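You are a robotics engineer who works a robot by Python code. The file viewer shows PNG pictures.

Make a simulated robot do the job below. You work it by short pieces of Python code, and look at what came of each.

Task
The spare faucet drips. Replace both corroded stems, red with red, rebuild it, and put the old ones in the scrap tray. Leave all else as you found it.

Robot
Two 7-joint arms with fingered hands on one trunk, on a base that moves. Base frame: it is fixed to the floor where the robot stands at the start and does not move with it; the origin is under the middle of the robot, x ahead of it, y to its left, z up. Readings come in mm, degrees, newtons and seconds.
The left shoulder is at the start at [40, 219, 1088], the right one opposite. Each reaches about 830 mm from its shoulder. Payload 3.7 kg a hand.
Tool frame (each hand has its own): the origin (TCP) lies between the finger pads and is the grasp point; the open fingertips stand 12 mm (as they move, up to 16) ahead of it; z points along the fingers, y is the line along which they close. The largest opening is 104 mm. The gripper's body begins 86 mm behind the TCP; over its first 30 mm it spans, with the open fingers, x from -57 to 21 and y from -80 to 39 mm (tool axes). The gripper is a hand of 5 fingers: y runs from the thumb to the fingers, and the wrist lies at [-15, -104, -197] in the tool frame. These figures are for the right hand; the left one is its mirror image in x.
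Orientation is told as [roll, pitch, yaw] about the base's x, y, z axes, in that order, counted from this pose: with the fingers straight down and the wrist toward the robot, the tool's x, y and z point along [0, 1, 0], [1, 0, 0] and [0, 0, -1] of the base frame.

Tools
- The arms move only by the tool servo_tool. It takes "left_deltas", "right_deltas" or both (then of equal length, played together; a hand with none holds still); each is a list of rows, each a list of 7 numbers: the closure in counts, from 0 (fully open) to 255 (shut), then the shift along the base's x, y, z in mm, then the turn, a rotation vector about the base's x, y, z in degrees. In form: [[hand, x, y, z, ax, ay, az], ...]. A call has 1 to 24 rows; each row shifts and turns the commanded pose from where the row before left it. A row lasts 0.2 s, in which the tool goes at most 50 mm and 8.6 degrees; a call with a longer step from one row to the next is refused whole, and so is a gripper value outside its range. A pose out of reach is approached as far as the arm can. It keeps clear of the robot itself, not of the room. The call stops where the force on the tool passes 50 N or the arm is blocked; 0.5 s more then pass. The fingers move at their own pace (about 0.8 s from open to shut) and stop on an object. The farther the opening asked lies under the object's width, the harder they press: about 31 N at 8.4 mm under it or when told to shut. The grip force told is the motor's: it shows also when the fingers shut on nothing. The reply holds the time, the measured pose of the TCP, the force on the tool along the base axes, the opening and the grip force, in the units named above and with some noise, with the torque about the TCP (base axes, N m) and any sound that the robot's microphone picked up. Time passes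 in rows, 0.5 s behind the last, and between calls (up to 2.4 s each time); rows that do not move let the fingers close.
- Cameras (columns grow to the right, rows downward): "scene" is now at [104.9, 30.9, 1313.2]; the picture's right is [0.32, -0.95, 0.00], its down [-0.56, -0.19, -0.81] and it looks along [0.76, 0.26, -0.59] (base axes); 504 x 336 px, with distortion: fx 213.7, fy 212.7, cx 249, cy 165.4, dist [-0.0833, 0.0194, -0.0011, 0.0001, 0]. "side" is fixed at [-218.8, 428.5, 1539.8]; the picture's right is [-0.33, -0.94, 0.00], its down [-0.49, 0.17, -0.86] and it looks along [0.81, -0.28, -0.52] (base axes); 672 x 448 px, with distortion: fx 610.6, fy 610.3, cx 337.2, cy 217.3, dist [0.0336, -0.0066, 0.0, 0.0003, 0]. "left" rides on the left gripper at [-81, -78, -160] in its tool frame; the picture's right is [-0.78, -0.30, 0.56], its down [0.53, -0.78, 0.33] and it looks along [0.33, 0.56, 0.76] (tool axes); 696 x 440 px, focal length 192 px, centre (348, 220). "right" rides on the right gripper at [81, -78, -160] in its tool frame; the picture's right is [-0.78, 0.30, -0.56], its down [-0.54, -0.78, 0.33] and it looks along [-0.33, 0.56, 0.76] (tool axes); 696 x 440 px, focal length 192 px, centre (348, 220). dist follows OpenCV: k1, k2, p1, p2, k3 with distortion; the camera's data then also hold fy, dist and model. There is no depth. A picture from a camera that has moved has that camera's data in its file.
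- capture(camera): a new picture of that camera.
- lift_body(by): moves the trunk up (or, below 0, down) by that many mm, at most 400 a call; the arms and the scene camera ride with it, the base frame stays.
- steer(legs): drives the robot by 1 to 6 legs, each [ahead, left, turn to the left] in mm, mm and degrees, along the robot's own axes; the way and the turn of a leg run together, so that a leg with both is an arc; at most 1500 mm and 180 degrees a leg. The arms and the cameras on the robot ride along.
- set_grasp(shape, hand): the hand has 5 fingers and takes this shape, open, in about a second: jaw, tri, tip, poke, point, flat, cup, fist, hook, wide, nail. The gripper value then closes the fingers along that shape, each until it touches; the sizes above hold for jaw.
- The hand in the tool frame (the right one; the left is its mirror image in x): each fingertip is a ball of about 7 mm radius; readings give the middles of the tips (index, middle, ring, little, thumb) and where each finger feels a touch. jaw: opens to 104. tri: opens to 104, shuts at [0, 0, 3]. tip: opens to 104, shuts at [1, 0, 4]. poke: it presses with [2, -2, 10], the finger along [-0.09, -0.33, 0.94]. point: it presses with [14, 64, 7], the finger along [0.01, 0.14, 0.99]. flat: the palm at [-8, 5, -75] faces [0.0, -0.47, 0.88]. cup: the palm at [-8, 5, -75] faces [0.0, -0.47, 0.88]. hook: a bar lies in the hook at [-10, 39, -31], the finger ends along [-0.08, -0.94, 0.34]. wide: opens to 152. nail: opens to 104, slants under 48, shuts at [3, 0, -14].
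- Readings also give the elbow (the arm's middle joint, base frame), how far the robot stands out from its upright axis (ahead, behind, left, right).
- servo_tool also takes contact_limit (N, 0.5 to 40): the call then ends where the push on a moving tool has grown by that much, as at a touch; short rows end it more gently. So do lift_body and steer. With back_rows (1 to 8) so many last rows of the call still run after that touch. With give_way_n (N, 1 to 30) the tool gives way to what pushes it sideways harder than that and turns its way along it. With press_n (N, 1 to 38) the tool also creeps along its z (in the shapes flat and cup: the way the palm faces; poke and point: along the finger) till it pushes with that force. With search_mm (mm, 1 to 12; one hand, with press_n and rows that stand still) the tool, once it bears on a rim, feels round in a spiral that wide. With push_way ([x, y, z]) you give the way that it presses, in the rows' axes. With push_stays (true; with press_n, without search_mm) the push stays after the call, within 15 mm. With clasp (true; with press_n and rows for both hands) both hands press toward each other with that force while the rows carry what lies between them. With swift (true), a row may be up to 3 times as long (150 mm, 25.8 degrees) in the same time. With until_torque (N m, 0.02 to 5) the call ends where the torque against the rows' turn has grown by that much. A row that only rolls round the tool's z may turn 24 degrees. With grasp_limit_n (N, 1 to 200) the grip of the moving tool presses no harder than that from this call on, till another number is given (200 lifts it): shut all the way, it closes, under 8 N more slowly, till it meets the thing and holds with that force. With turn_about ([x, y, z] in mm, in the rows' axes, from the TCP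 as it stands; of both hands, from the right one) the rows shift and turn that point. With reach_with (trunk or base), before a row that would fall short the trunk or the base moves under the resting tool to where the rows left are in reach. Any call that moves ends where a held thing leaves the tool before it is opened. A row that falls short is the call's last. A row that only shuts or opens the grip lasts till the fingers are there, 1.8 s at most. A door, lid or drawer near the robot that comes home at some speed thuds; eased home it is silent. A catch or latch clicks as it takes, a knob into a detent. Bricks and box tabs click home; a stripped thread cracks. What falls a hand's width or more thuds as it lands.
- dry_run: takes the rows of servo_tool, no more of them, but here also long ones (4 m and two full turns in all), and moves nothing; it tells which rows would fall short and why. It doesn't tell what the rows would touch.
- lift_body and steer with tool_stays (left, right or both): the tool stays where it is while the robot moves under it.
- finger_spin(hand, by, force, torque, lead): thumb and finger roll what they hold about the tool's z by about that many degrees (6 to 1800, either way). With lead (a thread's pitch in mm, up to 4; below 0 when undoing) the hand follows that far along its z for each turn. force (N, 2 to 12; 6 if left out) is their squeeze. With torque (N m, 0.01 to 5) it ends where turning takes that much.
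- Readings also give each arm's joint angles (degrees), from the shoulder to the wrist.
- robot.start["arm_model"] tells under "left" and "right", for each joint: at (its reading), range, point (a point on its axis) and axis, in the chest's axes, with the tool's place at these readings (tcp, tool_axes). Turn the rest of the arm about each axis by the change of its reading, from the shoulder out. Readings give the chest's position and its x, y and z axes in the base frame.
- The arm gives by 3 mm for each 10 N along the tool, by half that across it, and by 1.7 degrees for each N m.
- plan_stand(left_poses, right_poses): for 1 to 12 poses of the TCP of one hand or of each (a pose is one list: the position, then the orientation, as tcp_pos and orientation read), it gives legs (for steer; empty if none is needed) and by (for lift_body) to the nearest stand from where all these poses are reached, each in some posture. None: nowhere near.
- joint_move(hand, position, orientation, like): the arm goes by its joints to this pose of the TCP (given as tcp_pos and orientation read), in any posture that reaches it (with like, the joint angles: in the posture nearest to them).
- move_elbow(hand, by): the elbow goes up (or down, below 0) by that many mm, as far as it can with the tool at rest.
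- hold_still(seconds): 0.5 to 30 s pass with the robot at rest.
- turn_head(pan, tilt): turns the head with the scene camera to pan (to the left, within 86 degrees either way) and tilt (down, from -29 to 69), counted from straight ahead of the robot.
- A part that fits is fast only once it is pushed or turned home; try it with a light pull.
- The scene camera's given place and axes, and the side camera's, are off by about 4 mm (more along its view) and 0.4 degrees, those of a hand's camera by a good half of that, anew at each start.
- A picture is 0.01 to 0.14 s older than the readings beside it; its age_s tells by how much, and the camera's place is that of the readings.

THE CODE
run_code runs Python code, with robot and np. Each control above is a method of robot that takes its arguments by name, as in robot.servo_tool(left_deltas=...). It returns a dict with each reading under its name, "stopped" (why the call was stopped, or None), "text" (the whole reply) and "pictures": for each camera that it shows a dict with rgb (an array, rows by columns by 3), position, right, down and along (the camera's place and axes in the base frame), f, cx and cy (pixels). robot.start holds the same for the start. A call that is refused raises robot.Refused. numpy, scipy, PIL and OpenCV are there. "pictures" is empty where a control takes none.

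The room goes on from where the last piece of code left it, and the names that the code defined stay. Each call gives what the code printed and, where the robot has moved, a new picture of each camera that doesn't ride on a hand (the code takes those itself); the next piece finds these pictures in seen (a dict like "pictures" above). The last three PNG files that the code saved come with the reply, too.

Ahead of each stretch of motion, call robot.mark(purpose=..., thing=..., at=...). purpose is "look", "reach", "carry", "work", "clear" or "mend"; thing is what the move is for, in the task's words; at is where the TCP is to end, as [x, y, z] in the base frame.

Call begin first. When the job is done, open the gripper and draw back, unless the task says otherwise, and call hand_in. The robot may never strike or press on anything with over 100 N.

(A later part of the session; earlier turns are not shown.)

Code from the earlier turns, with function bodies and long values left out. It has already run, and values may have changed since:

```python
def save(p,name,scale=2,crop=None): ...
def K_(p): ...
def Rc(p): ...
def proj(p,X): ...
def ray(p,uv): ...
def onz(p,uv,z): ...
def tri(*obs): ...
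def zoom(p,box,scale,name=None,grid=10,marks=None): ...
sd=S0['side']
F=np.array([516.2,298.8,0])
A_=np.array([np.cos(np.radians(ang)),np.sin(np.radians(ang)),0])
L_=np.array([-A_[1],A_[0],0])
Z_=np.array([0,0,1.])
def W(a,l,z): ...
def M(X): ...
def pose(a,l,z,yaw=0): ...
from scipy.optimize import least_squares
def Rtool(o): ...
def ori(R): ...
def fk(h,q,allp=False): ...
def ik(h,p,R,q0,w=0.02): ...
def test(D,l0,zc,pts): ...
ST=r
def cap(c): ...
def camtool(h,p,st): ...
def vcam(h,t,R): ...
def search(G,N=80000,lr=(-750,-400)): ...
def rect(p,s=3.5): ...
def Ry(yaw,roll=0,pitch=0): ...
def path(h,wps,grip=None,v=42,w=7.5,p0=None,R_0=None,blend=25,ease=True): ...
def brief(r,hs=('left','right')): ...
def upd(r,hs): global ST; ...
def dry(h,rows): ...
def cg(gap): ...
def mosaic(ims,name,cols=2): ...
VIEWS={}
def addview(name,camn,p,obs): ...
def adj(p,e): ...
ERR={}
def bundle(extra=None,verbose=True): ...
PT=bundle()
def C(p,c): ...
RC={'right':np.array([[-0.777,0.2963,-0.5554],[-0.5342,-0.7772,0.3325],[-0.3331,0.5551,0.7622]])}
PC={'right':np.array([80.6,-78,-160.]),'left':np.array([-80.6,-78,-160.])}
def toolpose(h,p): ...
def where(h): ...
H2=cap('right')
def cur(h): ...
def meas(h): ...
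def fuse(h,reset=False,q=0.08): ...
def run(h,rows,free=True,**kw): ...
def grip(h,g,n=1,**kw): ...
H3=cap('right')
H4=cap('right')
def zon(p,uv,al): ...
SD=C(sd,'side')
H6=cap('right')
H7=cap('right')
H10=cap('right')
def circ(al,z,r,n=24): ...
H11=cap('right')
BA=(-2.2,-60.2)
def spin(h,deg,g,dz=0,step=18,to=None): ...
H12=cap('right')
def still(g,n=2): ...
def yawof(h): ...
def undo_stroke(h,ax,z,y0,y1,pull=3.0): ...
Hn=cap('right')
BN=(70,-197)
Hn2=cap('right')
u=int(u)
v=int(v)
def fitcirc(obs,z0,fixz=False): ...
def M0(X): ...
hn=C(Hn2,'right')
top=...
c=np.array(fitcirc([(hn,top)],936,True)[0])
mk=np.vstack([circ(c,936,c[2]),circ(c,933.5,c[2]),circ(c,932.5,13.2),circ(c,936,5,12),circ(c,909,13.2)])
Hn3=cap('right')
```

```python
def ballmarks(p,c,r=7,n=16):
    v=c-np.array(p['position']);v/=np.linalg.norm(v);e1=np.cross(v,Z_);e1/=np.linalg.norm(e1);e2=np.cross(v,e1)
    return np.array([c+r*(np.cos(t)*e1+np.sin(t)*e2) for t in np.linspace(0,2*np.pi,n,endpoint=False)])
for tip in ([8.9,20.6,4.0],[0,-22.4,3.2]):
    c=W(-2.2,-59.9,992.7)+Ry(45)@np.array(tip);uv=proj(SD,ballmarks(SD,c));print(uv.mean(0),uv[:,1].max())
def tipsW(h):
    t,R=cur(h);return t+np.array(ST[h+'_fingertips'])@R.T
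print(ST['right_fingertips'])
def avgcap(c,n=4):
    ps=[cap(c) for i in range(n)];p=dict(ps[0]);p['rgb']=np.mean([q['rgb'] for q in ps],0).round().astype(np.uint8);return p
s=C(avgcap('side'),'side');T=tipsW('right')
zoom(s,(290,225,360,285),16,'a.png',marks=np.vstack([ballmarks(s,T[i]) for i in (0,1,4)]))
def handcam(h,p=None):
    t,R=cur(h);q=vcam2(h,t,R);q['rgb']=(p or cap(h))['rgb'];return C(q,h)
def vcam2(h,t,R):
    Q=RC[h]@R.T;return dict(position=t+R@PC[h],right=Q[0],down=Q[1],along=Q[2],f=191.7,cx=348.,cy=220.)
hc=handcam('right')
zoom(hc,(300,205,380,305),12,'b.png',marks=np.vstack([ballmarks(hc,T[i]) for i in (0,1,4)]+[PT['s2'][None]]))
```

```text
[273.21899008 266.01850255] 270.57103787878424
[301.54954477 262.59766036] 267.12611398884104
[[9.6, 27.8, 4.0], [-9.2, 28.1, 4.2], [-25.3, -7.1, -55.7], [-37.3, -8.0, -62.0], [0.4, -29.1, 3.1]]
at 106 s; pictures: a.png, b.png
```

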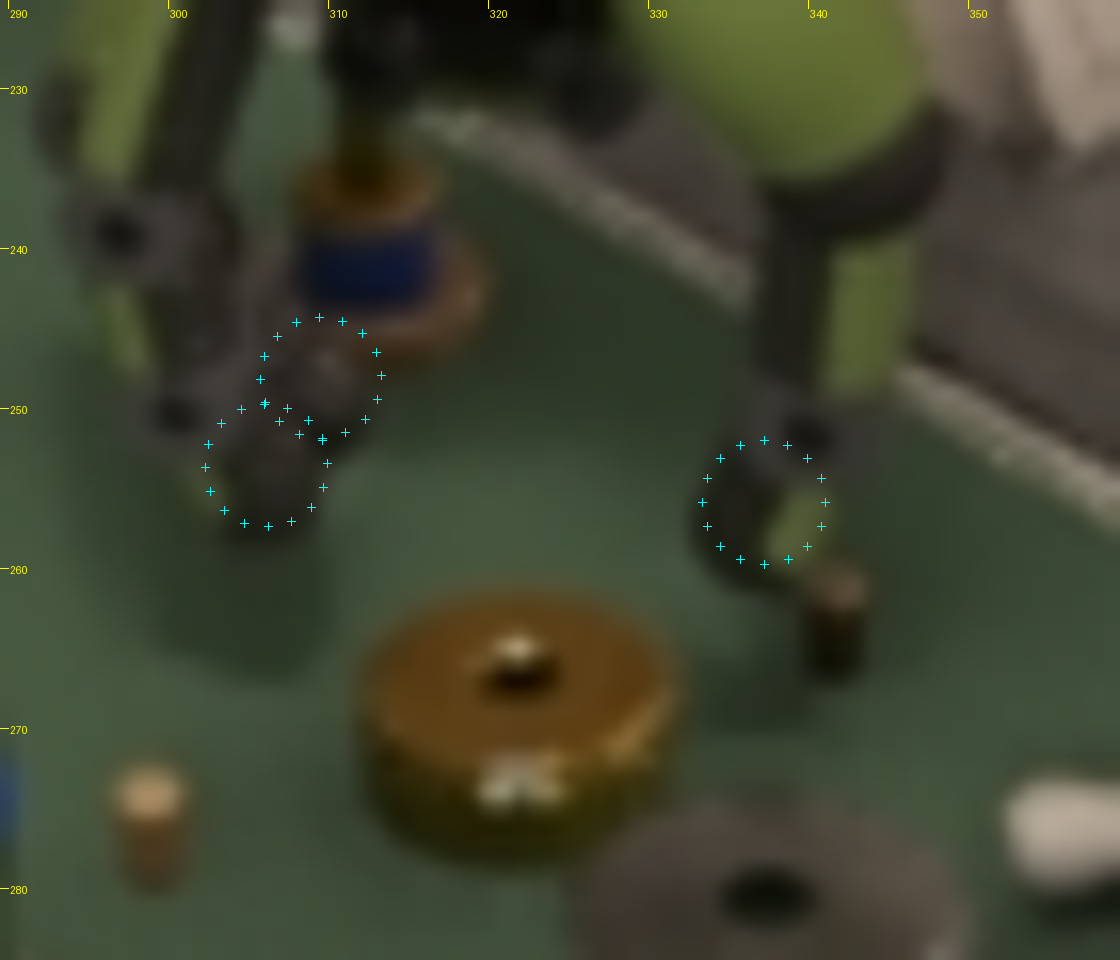

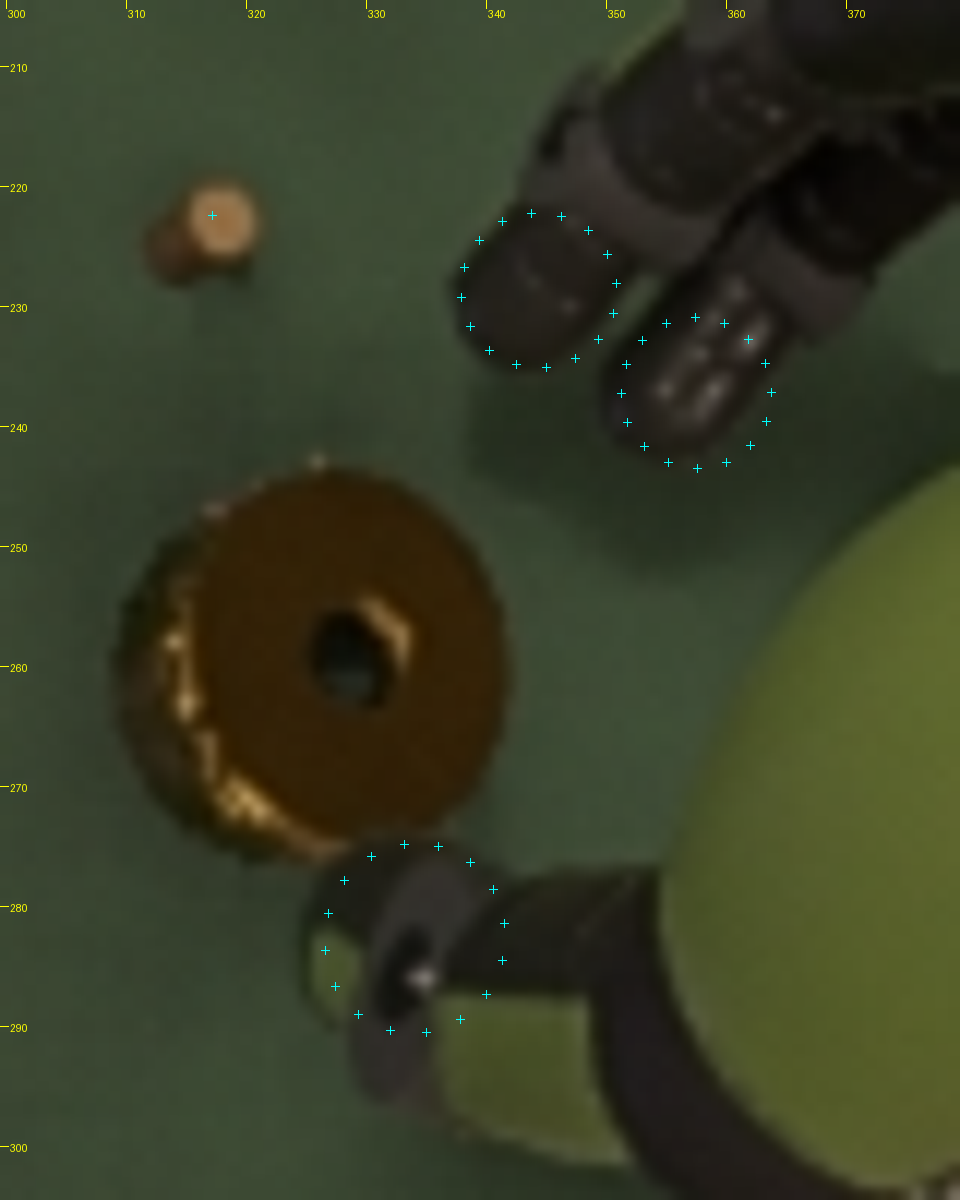

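```python
addview('H2','right',H2,dict(bc=(335.8,257.3),nut=(312.7,211.3),bL=(323,240),bN=(311,266.6),bF=(345.8,254)))
addview('H3','right',H3,dict(nut=(326.3,201.5),s2=(374,307.6)))
addview('H4','right',H4,dict(nut=(313.3,211),s2=(361.8,307.2)))
addview('H6','right',H6,dict(s1=(344.6,216.8)))
addview('H7','right',H7,dict(nut=(289.7,229.7),knob=(322.5,185),s2=(366,248.5),ob=(340.6,258)))
addview('H10','right',H10,dict(s2=(354,191.7),pb=(299.5,84),ob=(273.3,108.3)))
addview('H11','right',H11,dict(s2=(334.8,207.4),ob=(255,169.3)))
addview('H12','right',H12,dict(nut=(303.7,210),pb=(349.7,181),ph=(383,178),ob=(355,251.3)))
addview('Hn3','right',Hn3,dict(s2=(317.9,222.9),pb=(310,118.5),ph=(366,145),ob=(170.5,69.5)))
TIPOBS=[('right',[9.2,28,4.0],(343.8,229.0)),('right',[-9.2,28,4.2],(356.0,236.7)),('right',[0,-29.1,3.1],(332.3,282.3)),('right',[0.1,28.2,4.3],(349.8,233.2)),('right',[-0.2,24.9,4.6],(348.6,235.2)),('right',[9,40.4,3.9],(346.7,220.7)),('right',[-9.2,39.8,4.4],(358.2,228.7))]
SIDEOBS=[(W(-2.2,-59.9,992.7)+Ry(45)@np.array([8.9,20.6,4.0]),(272.3,267.5)),(T[0],(306,254.5)),(T[4],(336.9,257.0))]
def extra(E,X):
    res=[]
    for h,tip,uv in TIPOBS:
        q=adj(vcam2(h,np.zeros(3),np.eye(3)),E[h]);res.append((proj(q,tip)[0]-uv)/0.6)
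    for c,uv in SIDEOBS: res.append((proj(adj(sd,E['side']),c)[0]-uv)/0.6)
    return np.concatenate(res)
import inspect
def bundle(extra=None,verbose=True):
    cams=['side','scene','left','right'];vs=list(VIEWS)
    names=sorted({k for v in VIEWS.values() for k in v[2] if sum(k in w[2] for w in VIEWS.values())>1})
    X0=np.array([tri(*[(v[1],v[2][k]) for v in VIEWS.values() if k in v[2]])[0] for k in names])
    def unpack(x): return x[:24].reshape(4,6),x[24:24+6*len(vs)].reshape(-1,6),x[24+6*len(vs):].reshape(-1,3)
    def f(x,det=False):
        E,V,X=unpack(x);res=[];D={}
        for i,n in enumerate(vs):
            c,p,ob=VIEWS[n];ks=[k for k in ob if k in names]
            q=adj(p,E[cams.index(c)]+V[i]);d=proj(q,X[[names.index(k) for k in ks]])-np.array([ob[k] for k in ks])
            res.append(d.ravel()/0.3);D[n]=float(np.sqrt((d**2).mean()).round(2))
        for i,c in enumerate(cams):
            k=1 if i<2 else .55;res.append(E[i]/(k*np.array([2.5,2.5,4,.25,.25,.25])))
        res.append((V/np.array([.7,.7,.7,.08,.08,.08])).ravel())
        if extra: res.append(extra(dict(zip(cams,E)),dict(zip(names,X))))
        return D if det else np.concatenate(res)
    s=least_squares(f,np.r_[np.zeros(24+6*len(vs)),X0.ravel()],loss='soft_l1',f_scale=2,max_nfev=25)
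    E,V,X=unpack(s.x);ERR.update(zip(cams,E))
    if verbose:
        print(f(s.x,True))
        for c,e in zip(cams,E): print(c,e.round(2))
        print('view sd',V.std(0).round(2))
        for n,x in zip(names,X): print(n,M(x).tolist(),end='; ')
        if extra: print('\nextra',(extra(dict(zip(cams,E)),None)*.6).round(1).tolist())
    return dict(zip(names,X))
PT=bundle(extra);SD=C(sd,'side')
print(fitcirc([(C(Hn2,'right'),top),(SD,[(280.3,290.3),(296.6,289.7),(284,285.6),(293,285.3)]),(C(Hn,'right'),[(310.2,263),(319,253.2),(320,274.3),(313,256),(313,270.5)])],936))
```

```text
{'sd': 0.19, 'pr': 0.28, 'pl': 0.2, 'pr1': 0.23, 'H1': 0.17, 'pl1': 0.25, 'sc2': 0.15, 'H2': 0.19, 'H3': 0.24, 'H4': 0.09, 'H6': 0.02, 'H7': 0.25, 'H10': 0.12, 'H11': 0.13, 'H12': 0.25, 'Hn3': 0.31}
side [ 2.38 -3.04  0.84  0.    0.05  0.12]
scene [ 0.85 -0.96 -1.49 -0.19  0.01 -0.1 ]
left [-0.4   0.38 -2.3   0.   -0.04  0.04]
right [-0.18  0.07 -2.71 -0.01  0.16  0.03]
view sd [0.44 0.49 0.36 0.03 0.03 0.03]
bF [21.5, -61.0, 972.9]; bL [-2.8, -37.2, 974.1]; bN [-26.0, -61.2, 972.5]; bR [-2.8, -84.9, 973.3]; bc [-2.5, -60.9, 987.5]; bs [158.1, -251.7, 921.6]; knob [31.3, -0.9, 1015.0]; nut [-2.8, -0.5, 973.3]; ob [-2.1, -61.1, 976.0]; pb [156.9, -31.0, 890.5]; ph [247.1, -86.0, 882.3]; rF [21.5, 59.2, 973.3]; rL [-3.0, 83.2, 973.7]; rN [-26.3, 59.1, 973.3]; rR [-2.6, 35.4, 972.9]; rc [-3.2, 59.2, 988.5]; rs [156.7, 248.9, 922.3]; s1 [63.3, -241.9, 870.4]; s2 [88.0, -156.1, 871.5]; 
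extra [-0.5, -0.2, -0.0, 0.6, 0.6, -0.1, -0.2, -0.2, 0.2, 0.4, 0.1, -0.6, 0.4, 0.2, 0.5, -0.3, -0.3, 0.2, -0.1, -0.0]
(array([ -2.03, -60.91,  12.84, 937.53]), np.float64(1.33))
at 106 s; pictures: none, as the robot has not moved
```

```python
BA=(-2.3,-60.8);RA=(-2.8,59.2)
robot.mark(purpose='reach',thing='blue side washer',at=W(*BA,941).tolist())
r=run('right',path('right',[(W(55,-175,965),Ry(25)),(W(10,-90,995),Ry(17)),(W(*BA,985),Ry(15)),(W(*BA,941),Ry(15))],grip=cg(32),v=32))
print(r['right_fingertips'])
s=C(avgcap('side'),'side');T=tipsW('right');hc=handcam('right')
mk=np.vstack([circ(BA,937.5,12.8)])
zoom(s,(260,255,325,320),14,'a.png',marks=np.vstack([ballmarks(s,T[i]) for i in (0,1,4)]+[mk]))
zoom(hc,(305,210,380,295),12,'b.png',marks=np.vstack([ballmarks(hc,T[i]) for i in (0,1,4)]+[mk]))
```

```text
right M [ -3.4 -60.6 941. ] ori [0.1 0. ] yawrel 14.8 F [0.5, -0.1, 0.5] T [-0.06, 0.02, -0.02] gap 31.2 gf 0.1 q [113.0, 31.0, -106.0, 115.0, -110.0, 66.0, -103.0]
  t 109.4 stopped None ["right joints allow a turn about the tool's z of: [310.0, -40.0]"]
  est [ -2.5 -60.7 941.1] [ 0.03 -0.02] 14.96 innov [-0.6  0.3  0.1] [ 0.1  0.  -0.1]
[[8.1, 22.6, 3.5], [-8.6, 22.8, 4.2], [-25.0, -5.5, -54.6], [-37.3, -8.0, -62.0], [0.0, -23.8, 2.7]]
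at 109 s; pictures: scene, side, a.png, b.png
```

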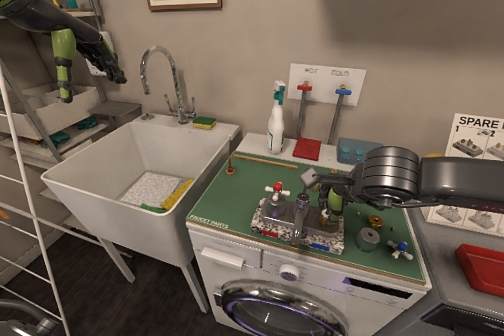

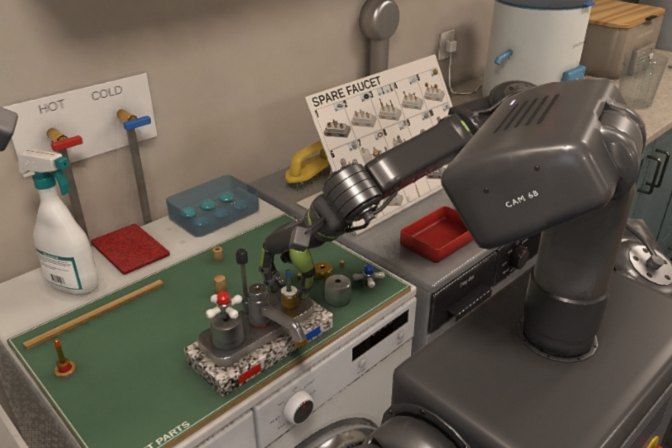

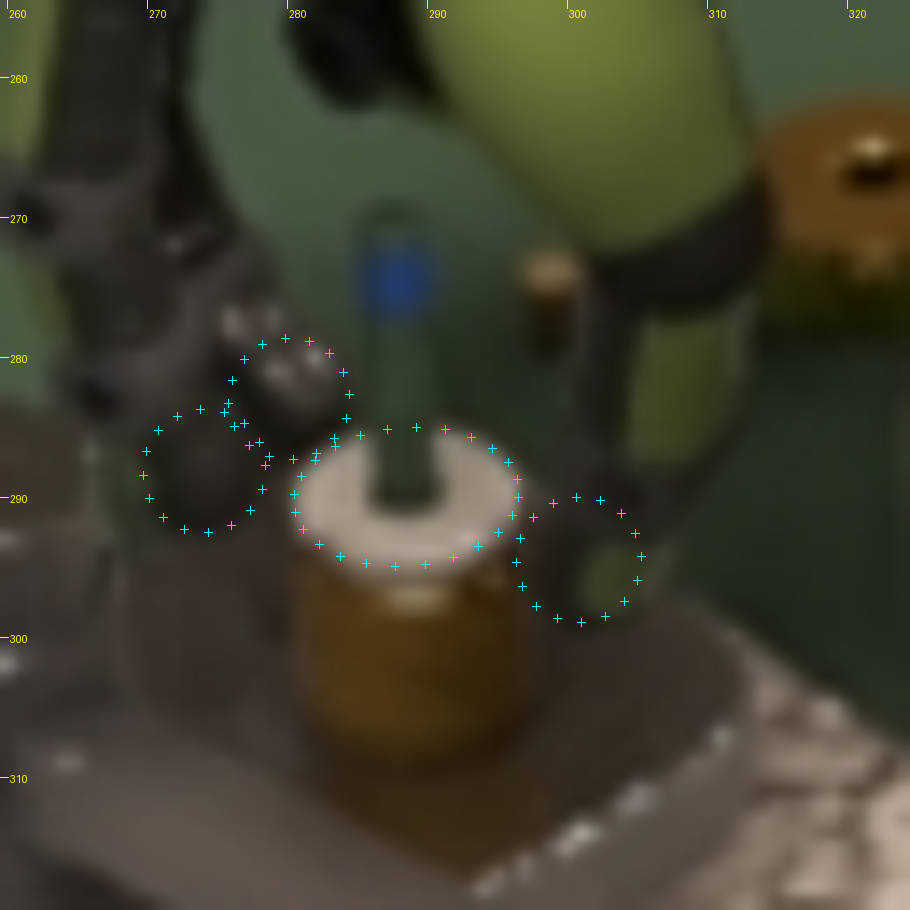

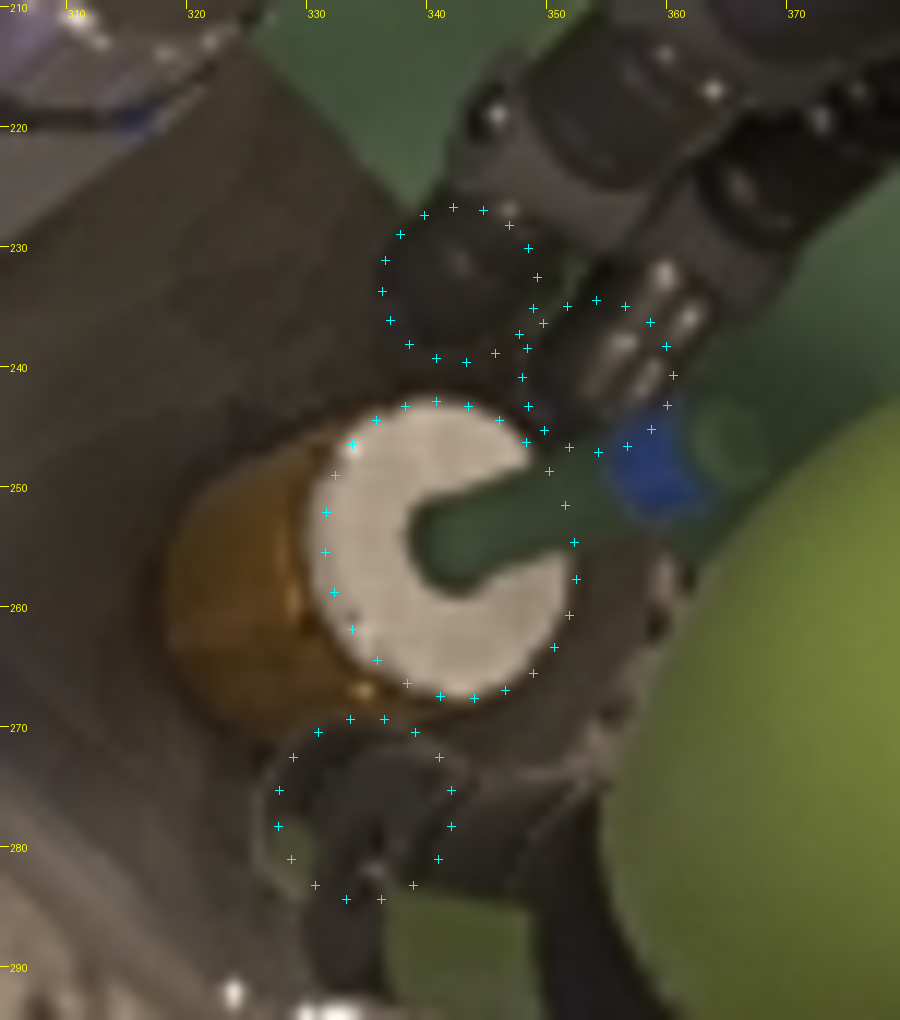

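```python
r=grip('right',255,n=2,grasp_limit_n=5);print(r['right_fingertips'])
Ha=cap('right')
robot.mark(purpose='carry',thing='blue side washer',at=W(*BA,990).tolist())
r=run('right',[[255,0,0,d,0,0,0] for d in (1,1.5,2.5,4,5,4)],free=False);print(r['right_fingertips'])
Hb=cap('right');mosaic([zoom(Ha,(305,210,380,295),9),zoom(Hb,(305,210,380,295),9)],'a.png')
zoom(avgcap('side'),(260,245,325,320),13,'b.png')
```

```text
right M [ -3.4 -60.3 940.9] ori [ 0.1 -0.1] yawrel 14.8 F [1.6, -0.5, 1.7] T [-0.01, -0.02, 0.01] gap 18.0 gf 5.5 q [113.0, 31.0, -106.0, 115.0, -110.0, 66.0, -103.0]
  t 111.5 stopped None ['left_mean force: [0.06, 0.04, 0.01]', 'right_mean force: [0.62, 0.24, 0.72]', 'right_touch: [[6.8, 10.6, 3.1], [-5.1, 11.3, 7.5], -, -, [1.2, -11.9, 4.2]]', "right joints allow a turn about the tool's z of: [310.0, -40.0]"]
  cmd [ -2.5 -60.7 941.1] meas [ -2.9 -60.1 941. ]
[[9.1, 16.5, 3.6], [-8.2, 15.4, 3.9], [-24.5, -6.2, -61.3], [-36.0, -7.2, -67.7], [-0.2, -17.9, 3.3]]
right M [ -4.3 -61.  958.6] ori [0.1 0. ] yawrel 15.0 F [0.0, 0.4, 0.3] T [0.02, -0.04, 0.01] gap 19.6 gf 5.5 q [114.0, 31.0, -104.0, 115.0, -108.0, 67.0, -105.0]
  t 113.1 stopped None ['right_touch: [[7.6, 11.7, 4.0], [-5.0, 10.0, 3.1], -, -, [0.5, -12.3, 3.2]]', "right joints allow a turn about the tool's z of: [310.0, -40.0]"]
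  cmd [ -2.5 -60.7 959.1] meas [ -4.1 -61.1 958.9]
[[9.1, 16.5, 3.6], [-7.7, 13.1, 3.9], [-25.5, -5.1, -63.9], [-37.0, -6.2, -68.6], [0.6, -17.1, 2.5]]
at 113 s; pictures: scene, side, a.png, b.png
```

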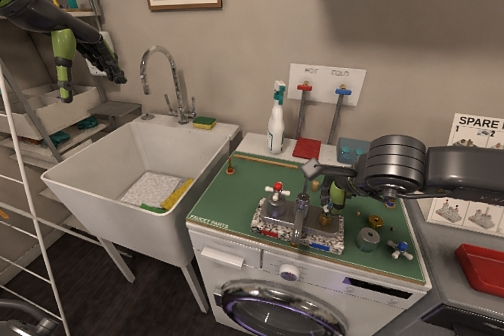

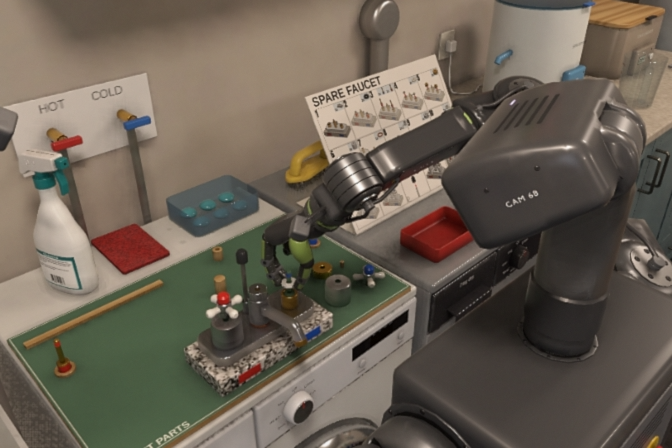

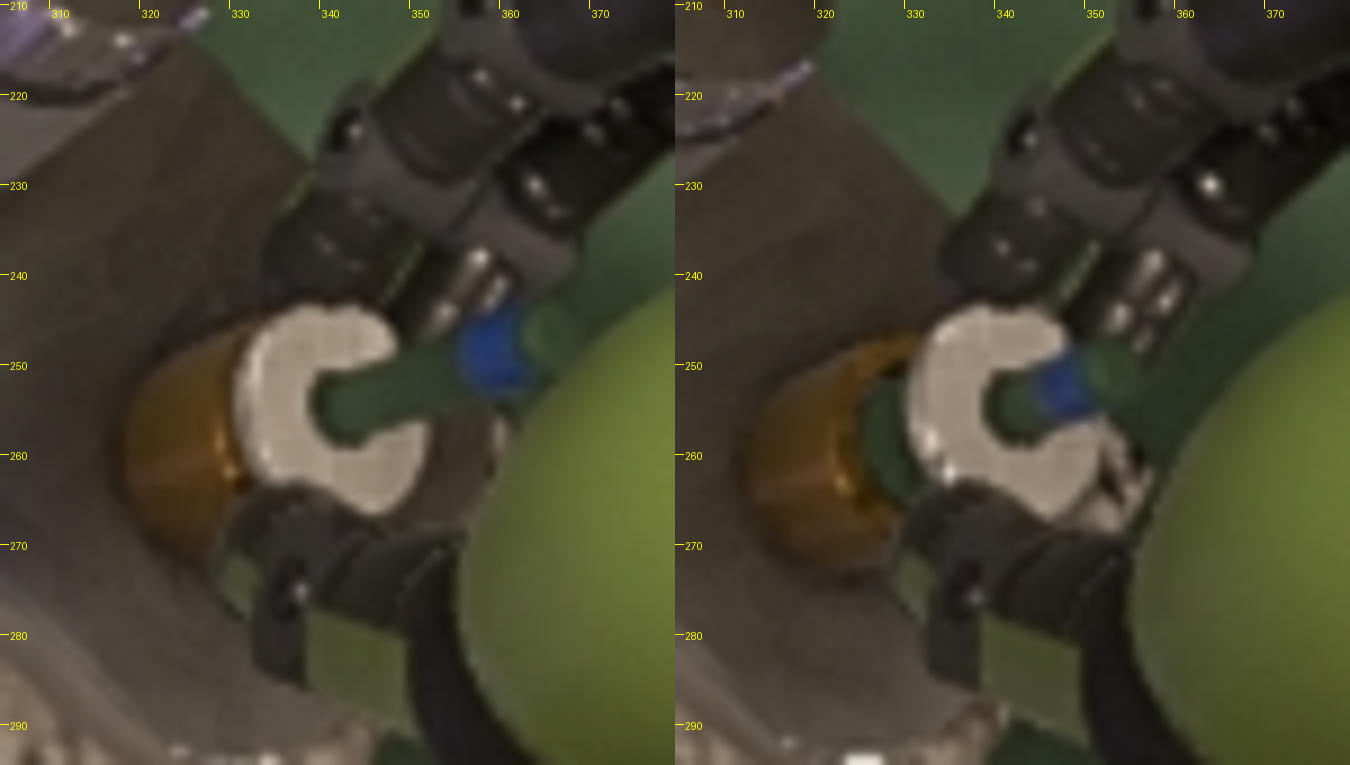

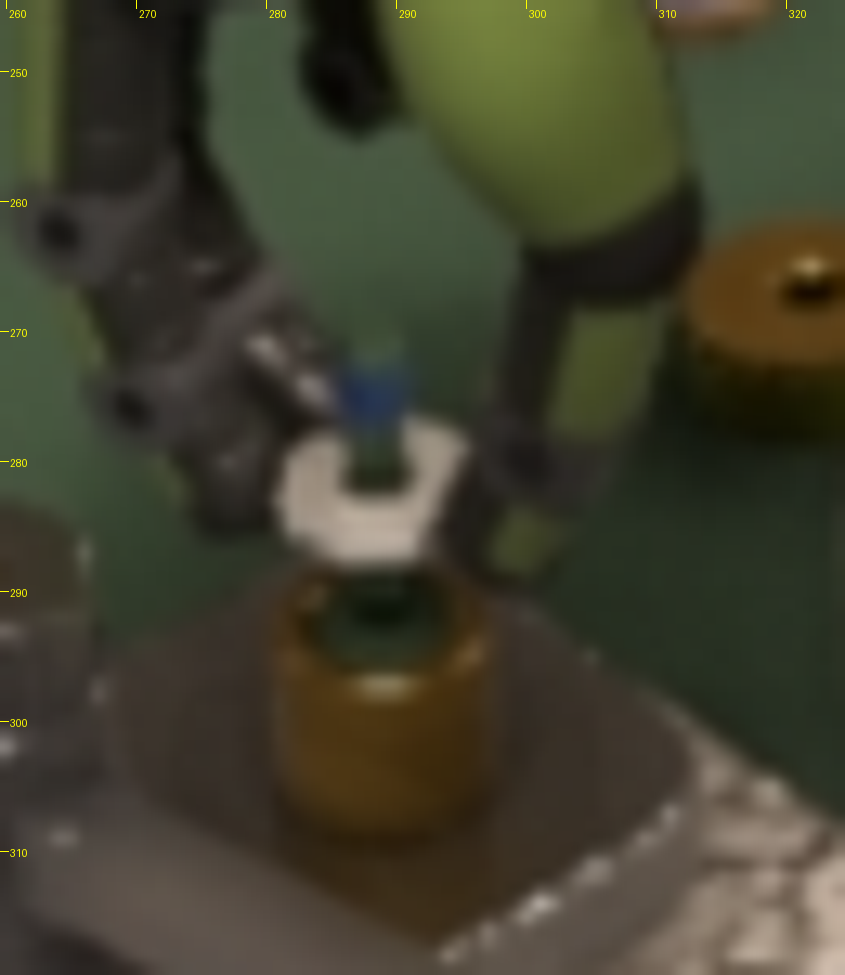

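```python
NSb=(158,-251.5)
robot.mark(purpose='carry',thing='blue side washer',at=W(*NSb,890).tolist())
t,R=cur('right');m=M0(t)
rows=path('right',[(W(m[0],m[1],990),None)],v=14,ease=False)
rows+=path('right',[(W(25,-95,997),Ry(13)),(W(140,-230,965),Ry(2)),(W(*NSb,948),Ry(0)),(W(*NSb,936),Ry(0))],p0=W(m[0],m[1],990),R_0=R,v=36)
r=run('right',rows);print(r['right_fingertips'])
s=C(avgcap('side'),'side');hc=handcam('right',avgcap('right'));Hw=cap('right')
mk=np.vstack([circ(NSb,921.6,4,8),circ(NSb,880.5,9,16),circ(NSb,865,15)])
zoom(s,(285,190,345,255),15,'a.png',marks=mk)
zoom(hc,(295,220,375,290),14,'b.png',marks=mk)
```

```text
right M [ 157.2 -249.7  935. ] ori [ 0.2 -0.2] yawrel -0.1 F [-0.3, 0.4, 0.4] T [0.01, 0.0, 0.02] gap 18.6 gf 4.8 q [106.0, 41.0, -108.0, 82.0, -103.0, 57.0, -132.0]
  t 115.9 stopped None ['right_touch: [[7.3, 11.2, 4.2], [-6.2, 10.4, 3.2], -, -, [1.5, -11.9, 3.1]]', "right joints allow a turn about the tool's z of: [100.0, -20.0]"]
  est [ 157.8 -250.9  935.9] [ 0.07 -0.08] -0.02 innov [-0.6  1.7 -0.3] [ 0.3 -0.1 -0.1]
[[9.6, 15.0, 4.7], [-8.5, 13.7, 3.1], [-25.5, -5.1, -63.9], [-37.0, -6.2, -68.6], [-0.3, -16.6, 2.6]]
at 116 s; pictures: scene, side, a.png, b.png
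```

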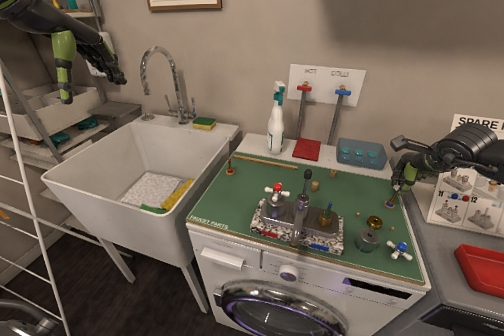

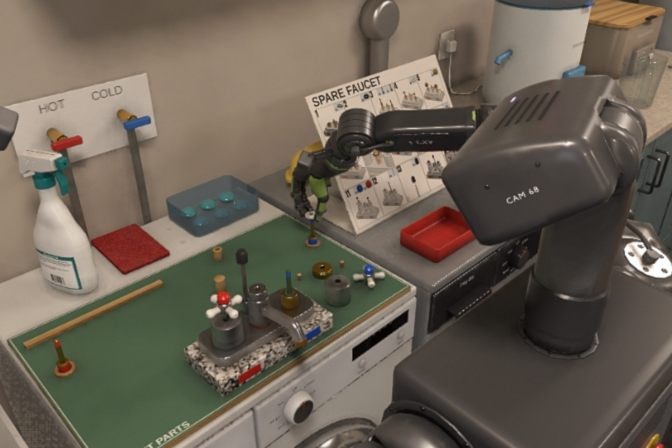

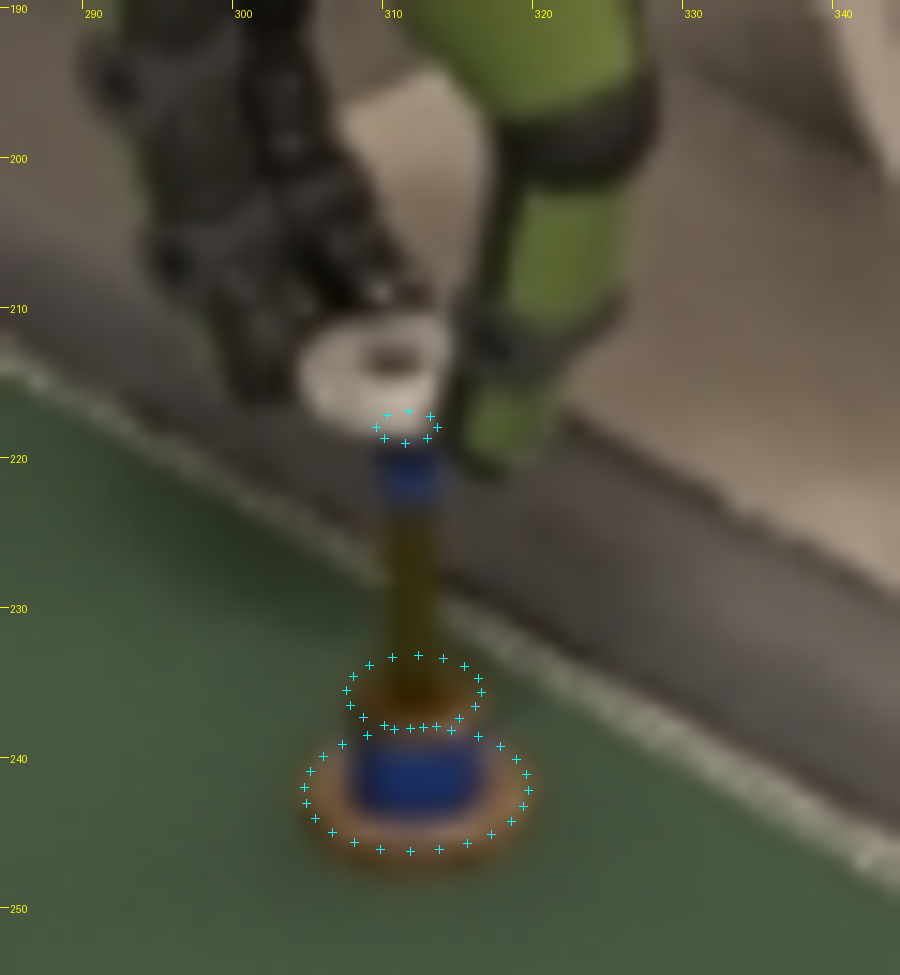

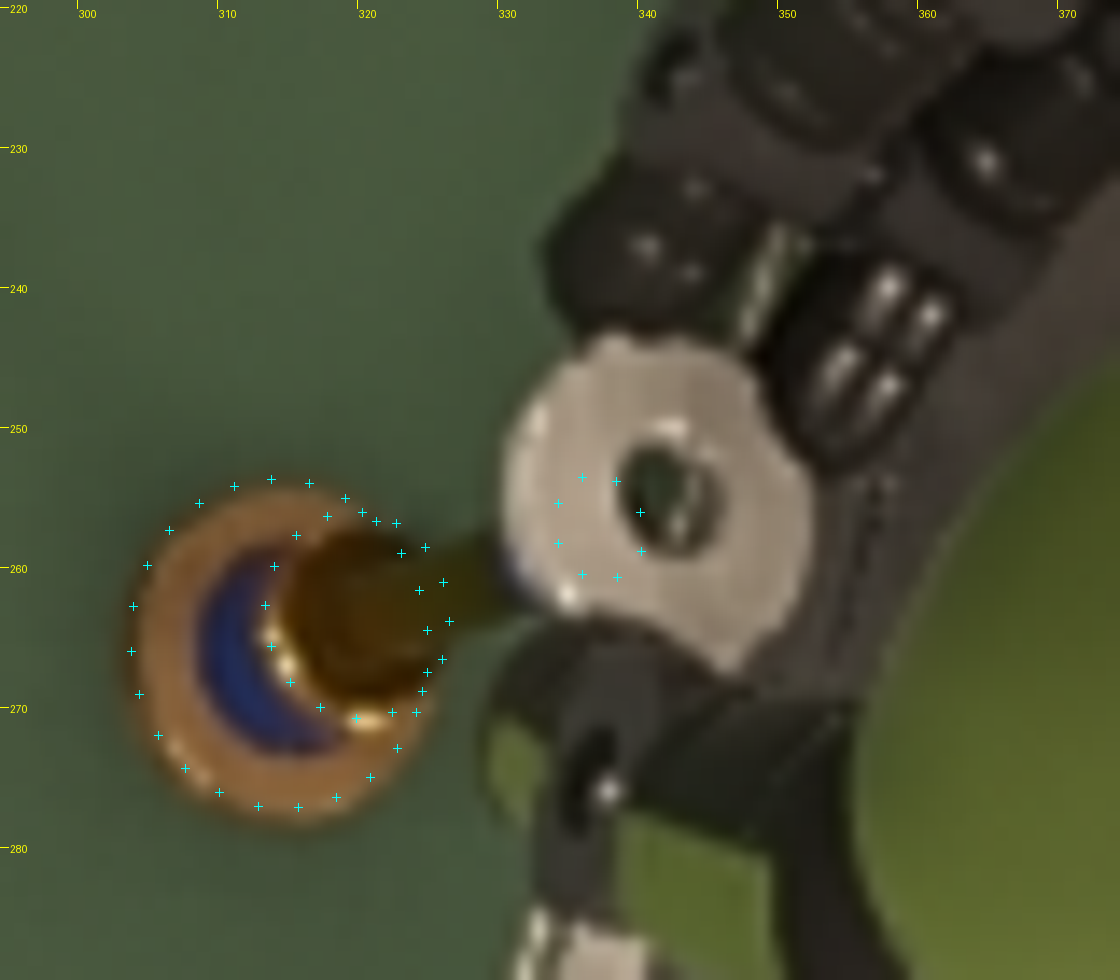

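```python
w,e=tri((hc,(342.4,254.7)),(s,(310.6,213.3)));print('hole',M(w),e)
w2,e=tri((hc,(314.5,265.8)),(s,(312.2,242.2)));print('ring',M(w2),e)
w3,e=tri((hc,(320.1,263.6)),(s,(312.0,235.6)));print('shoulder',M(w3),e)
print('top',zon(s,(311.7,217.6),M(w3)[:2]))
print(M(onz(hc,(328,260.7),900)),M(onz(hc,(328,260.7),903)))
t,R=cur('right');print(R.T@(w-t))
```

```text
hole [ 158.5 -250.3  932.7] [[-0.3, -0.5], [0.3, -0.0]]
ring [ 157.2 -251.   865.4] [[-0.1, -0.2], [0.2, -0.0]]
shoulder [ 157.7 -251.2  880.9] [[-0.1, -0.2], [0.1, -0.0]]
top [ 157.6 -251.3  922.8]
[ 158.1 -251.8  900. ] [ 156.9 -250.6  903. ]
[0.60917686 0.73609817 3.19139429]
at 116 s; pictures: none, as the robot has not moved
```

```python
def dW(a,l,z): return (a*A_+l*L_+z*Z_).tolist()
r=run('right',[[255,*dW(-0.9,-0.9,-2),0,0,0]]+[[255,0,0,-1.5,0,0,0]]*8+[[255,0,0,-3,0,0,0]]*2,contact_limit=2.5)
s=C(avgcap('side'),'side');hc=handcam('right',avgcap('right'))
zoom(s,(285,195,345,255),15,'a.png',marks=mk)
zoom(hc,(295,220,375,290),14,'b.png',marks=mk)
```

```text
right M [ 156.  -251.8  916.7] ori [ 0.2 -0.2] yawrel -0.1 F [-1.0, 1.6, -0.3] T [-0.02, -0.03, -0.01] gap 17.9 gf 3.4 q [105.0, 42.0, -108.0, 83.0, -105.0, 56.0, -131.0]
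  t 118.5 stopped None ['right_touch: [[7.3, 11.7, 4.3], [-6.2, 9.4, 3.7], -, -, [0.7, -12.0, 3.6]]', "right joints allow a turn about the tool's z of: [100.0, -20.0]"]
  est [ 156.6 -251.8  916. ] [ 0.1  -0.11] -0.02 innov [-0.8 -0.1  0.3] [ 0.1 -0.  -0. ]
at 119 s; pictures: scene, side, a.png, b.png
```

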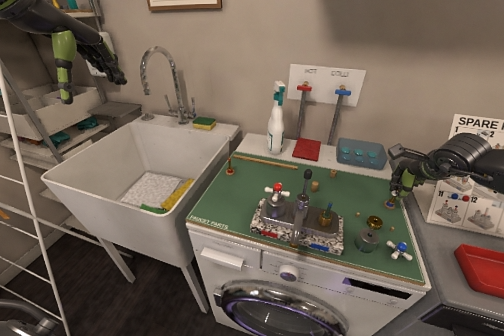

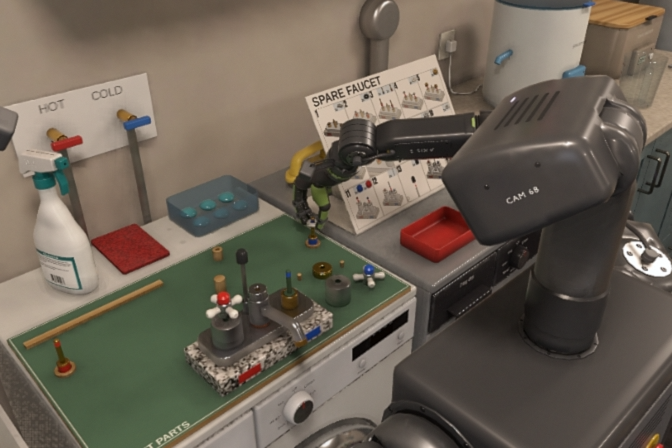

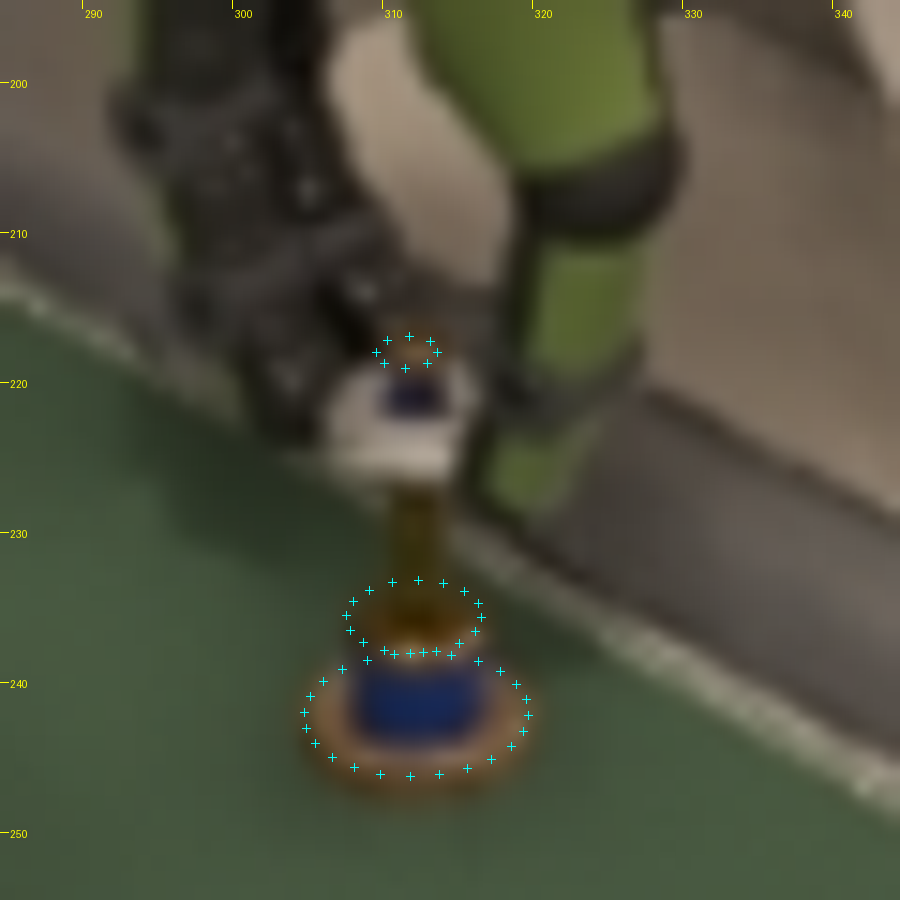

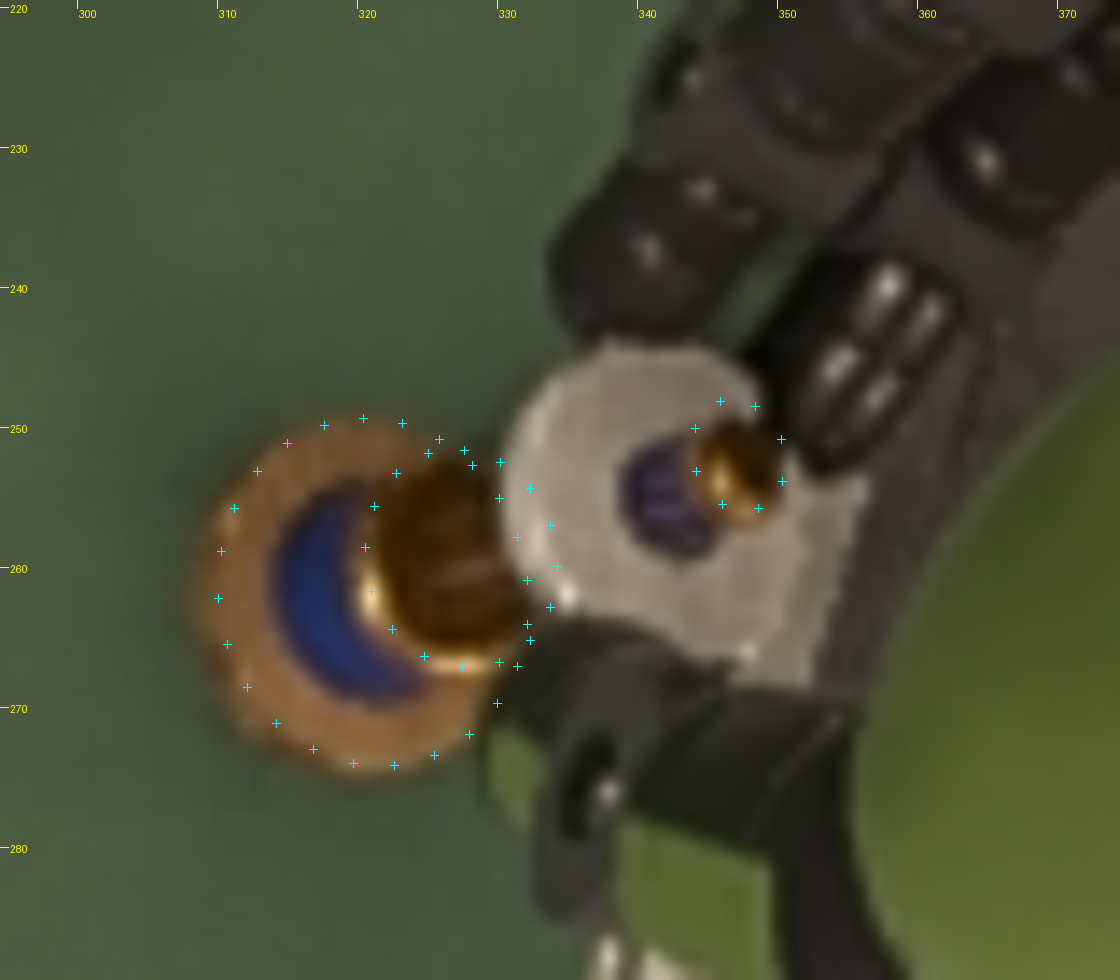

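```python
r=run('right',[[255,*dW(.3,.3,-5),0,0,0],[255,*dW(.2,.2,-9),0,0,0],[255,0,0,-8,0,0,0],[255,0,0,-4,0,0,0],[255,0,0,-1.5,0,0,0]])
robot.mark(purpose='clear',thing='blue side washer',at=W(*NSb,945).tolist())
r=run('right',[[cg(25),0,0,0,0,0,0],[cg(31),0,0,0,0,0,0],[cg(33),0,0,4,0,0,0],[cg(33),0,0,16,0,0,0],[cg(33),0,0,22,0,0,0],[cg(33),0,0,12,0,0,0]])
Hs=handcam('right',avgcap('right'))
zoom(Hs,(295,220,375,290),14,'b.png',marks=mk)
robot.mark(purpose='reach',thing='old blue stem',at=W(*BA,966).tolist())
r=run('right',path('right',[(W(130,-215,985),Ry(3)),(W(15,-85,1005),Ry(14)),(W(*BA,995),Ry(15)),(W(*BA,966),Ry(15))],grip=cg(24),v=36));print(r['right_fingertips'])
s=C(avgcap('side'),'side');hc=handcam('right',avgcap('right'))
mk2=np.vstack([circ(BA,976,4,8),circ(BA,935,9,16)])
zoom(s,(255,215,345,315),10,'a.png',marks=mk2)
zoom(hc,(295,215,375,290),13,'c.png',marks=mk2)
```

```text
right M [ 157.8 -251.3  889.9] ori [ 0.1 -0.1] yawrel -0.1 F [-0.6, 0.2, -0.6] T [0.0, 0.0, -0.03] gap 17.9 gf 3.6 q [102.0, 42.0, -109.0, 84.0, -108.0, 53.0, -129.0]
  t 119.6 stopped None ['right_touch: [[6.4, 11.2, 4.7], [-6.2, 10.0, 3.9], -, -, [0.4, -11.7, 2.6]]', "right joints allow a turn about the tool's z of: [100.0, -20.0]"]
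  est [ 156.9 -251.4  888.8] [ 0.09 -0.12] -0.04 innov [-0.6 -0.1  0.9] [-0.  -0.  -0.1]
right M [ 155.5 -252.2  942.5] ori [ 0.2 -0.2] yawrel -0.1 F [0.7, 0.0, -0.7] T [-0.02, 0.0, -0.04] gap 32.2 gf 0.1 q [108.0, 41.0, -108.0, 83.0, -103.0, 58.0, -132.0]
  t 122.1 stopped None ["right joints allow a turn about the tool's z of: [100.0, -20.0]"]
  est [ 156.7 -251.7  942.7] [ 0.11 -0.14] -0.05 innov [-0.7 -1.1 -0.3] [ 0.1 -0.1 -0. ]
right M [ -1.9 -60.1 965.2] ori [-0.2  0.1] yawrel 15.3 F [0.3, -0.4, 0.2] T [-0.01, -0.01, 0.03] gap 23.8 gf 0.1 q [116.0, 30.0, -105.0, 114.0, -106.0, 67.0, -106.0]
  t 124.5 stopped None ["right joints allow a turn about the tool's z of: [320.0, -40.0]"]
  est [ -2.1 -60.7 965.8] [-0.07  0.02] 15.07 innov [ 0.5  0.4 -0.6] [-0.2 -0.1  0.2]
[[9.0, 19.2, 4.4], [-9.0, 19.2, 3.5], [-25.0, -7.0, -55.0], [-35.6, -7.7, -62.0], [-0.1, -20.3, 3.6]]
at 124 s; pictures: scene, side, b.png, a.png, c.png
```

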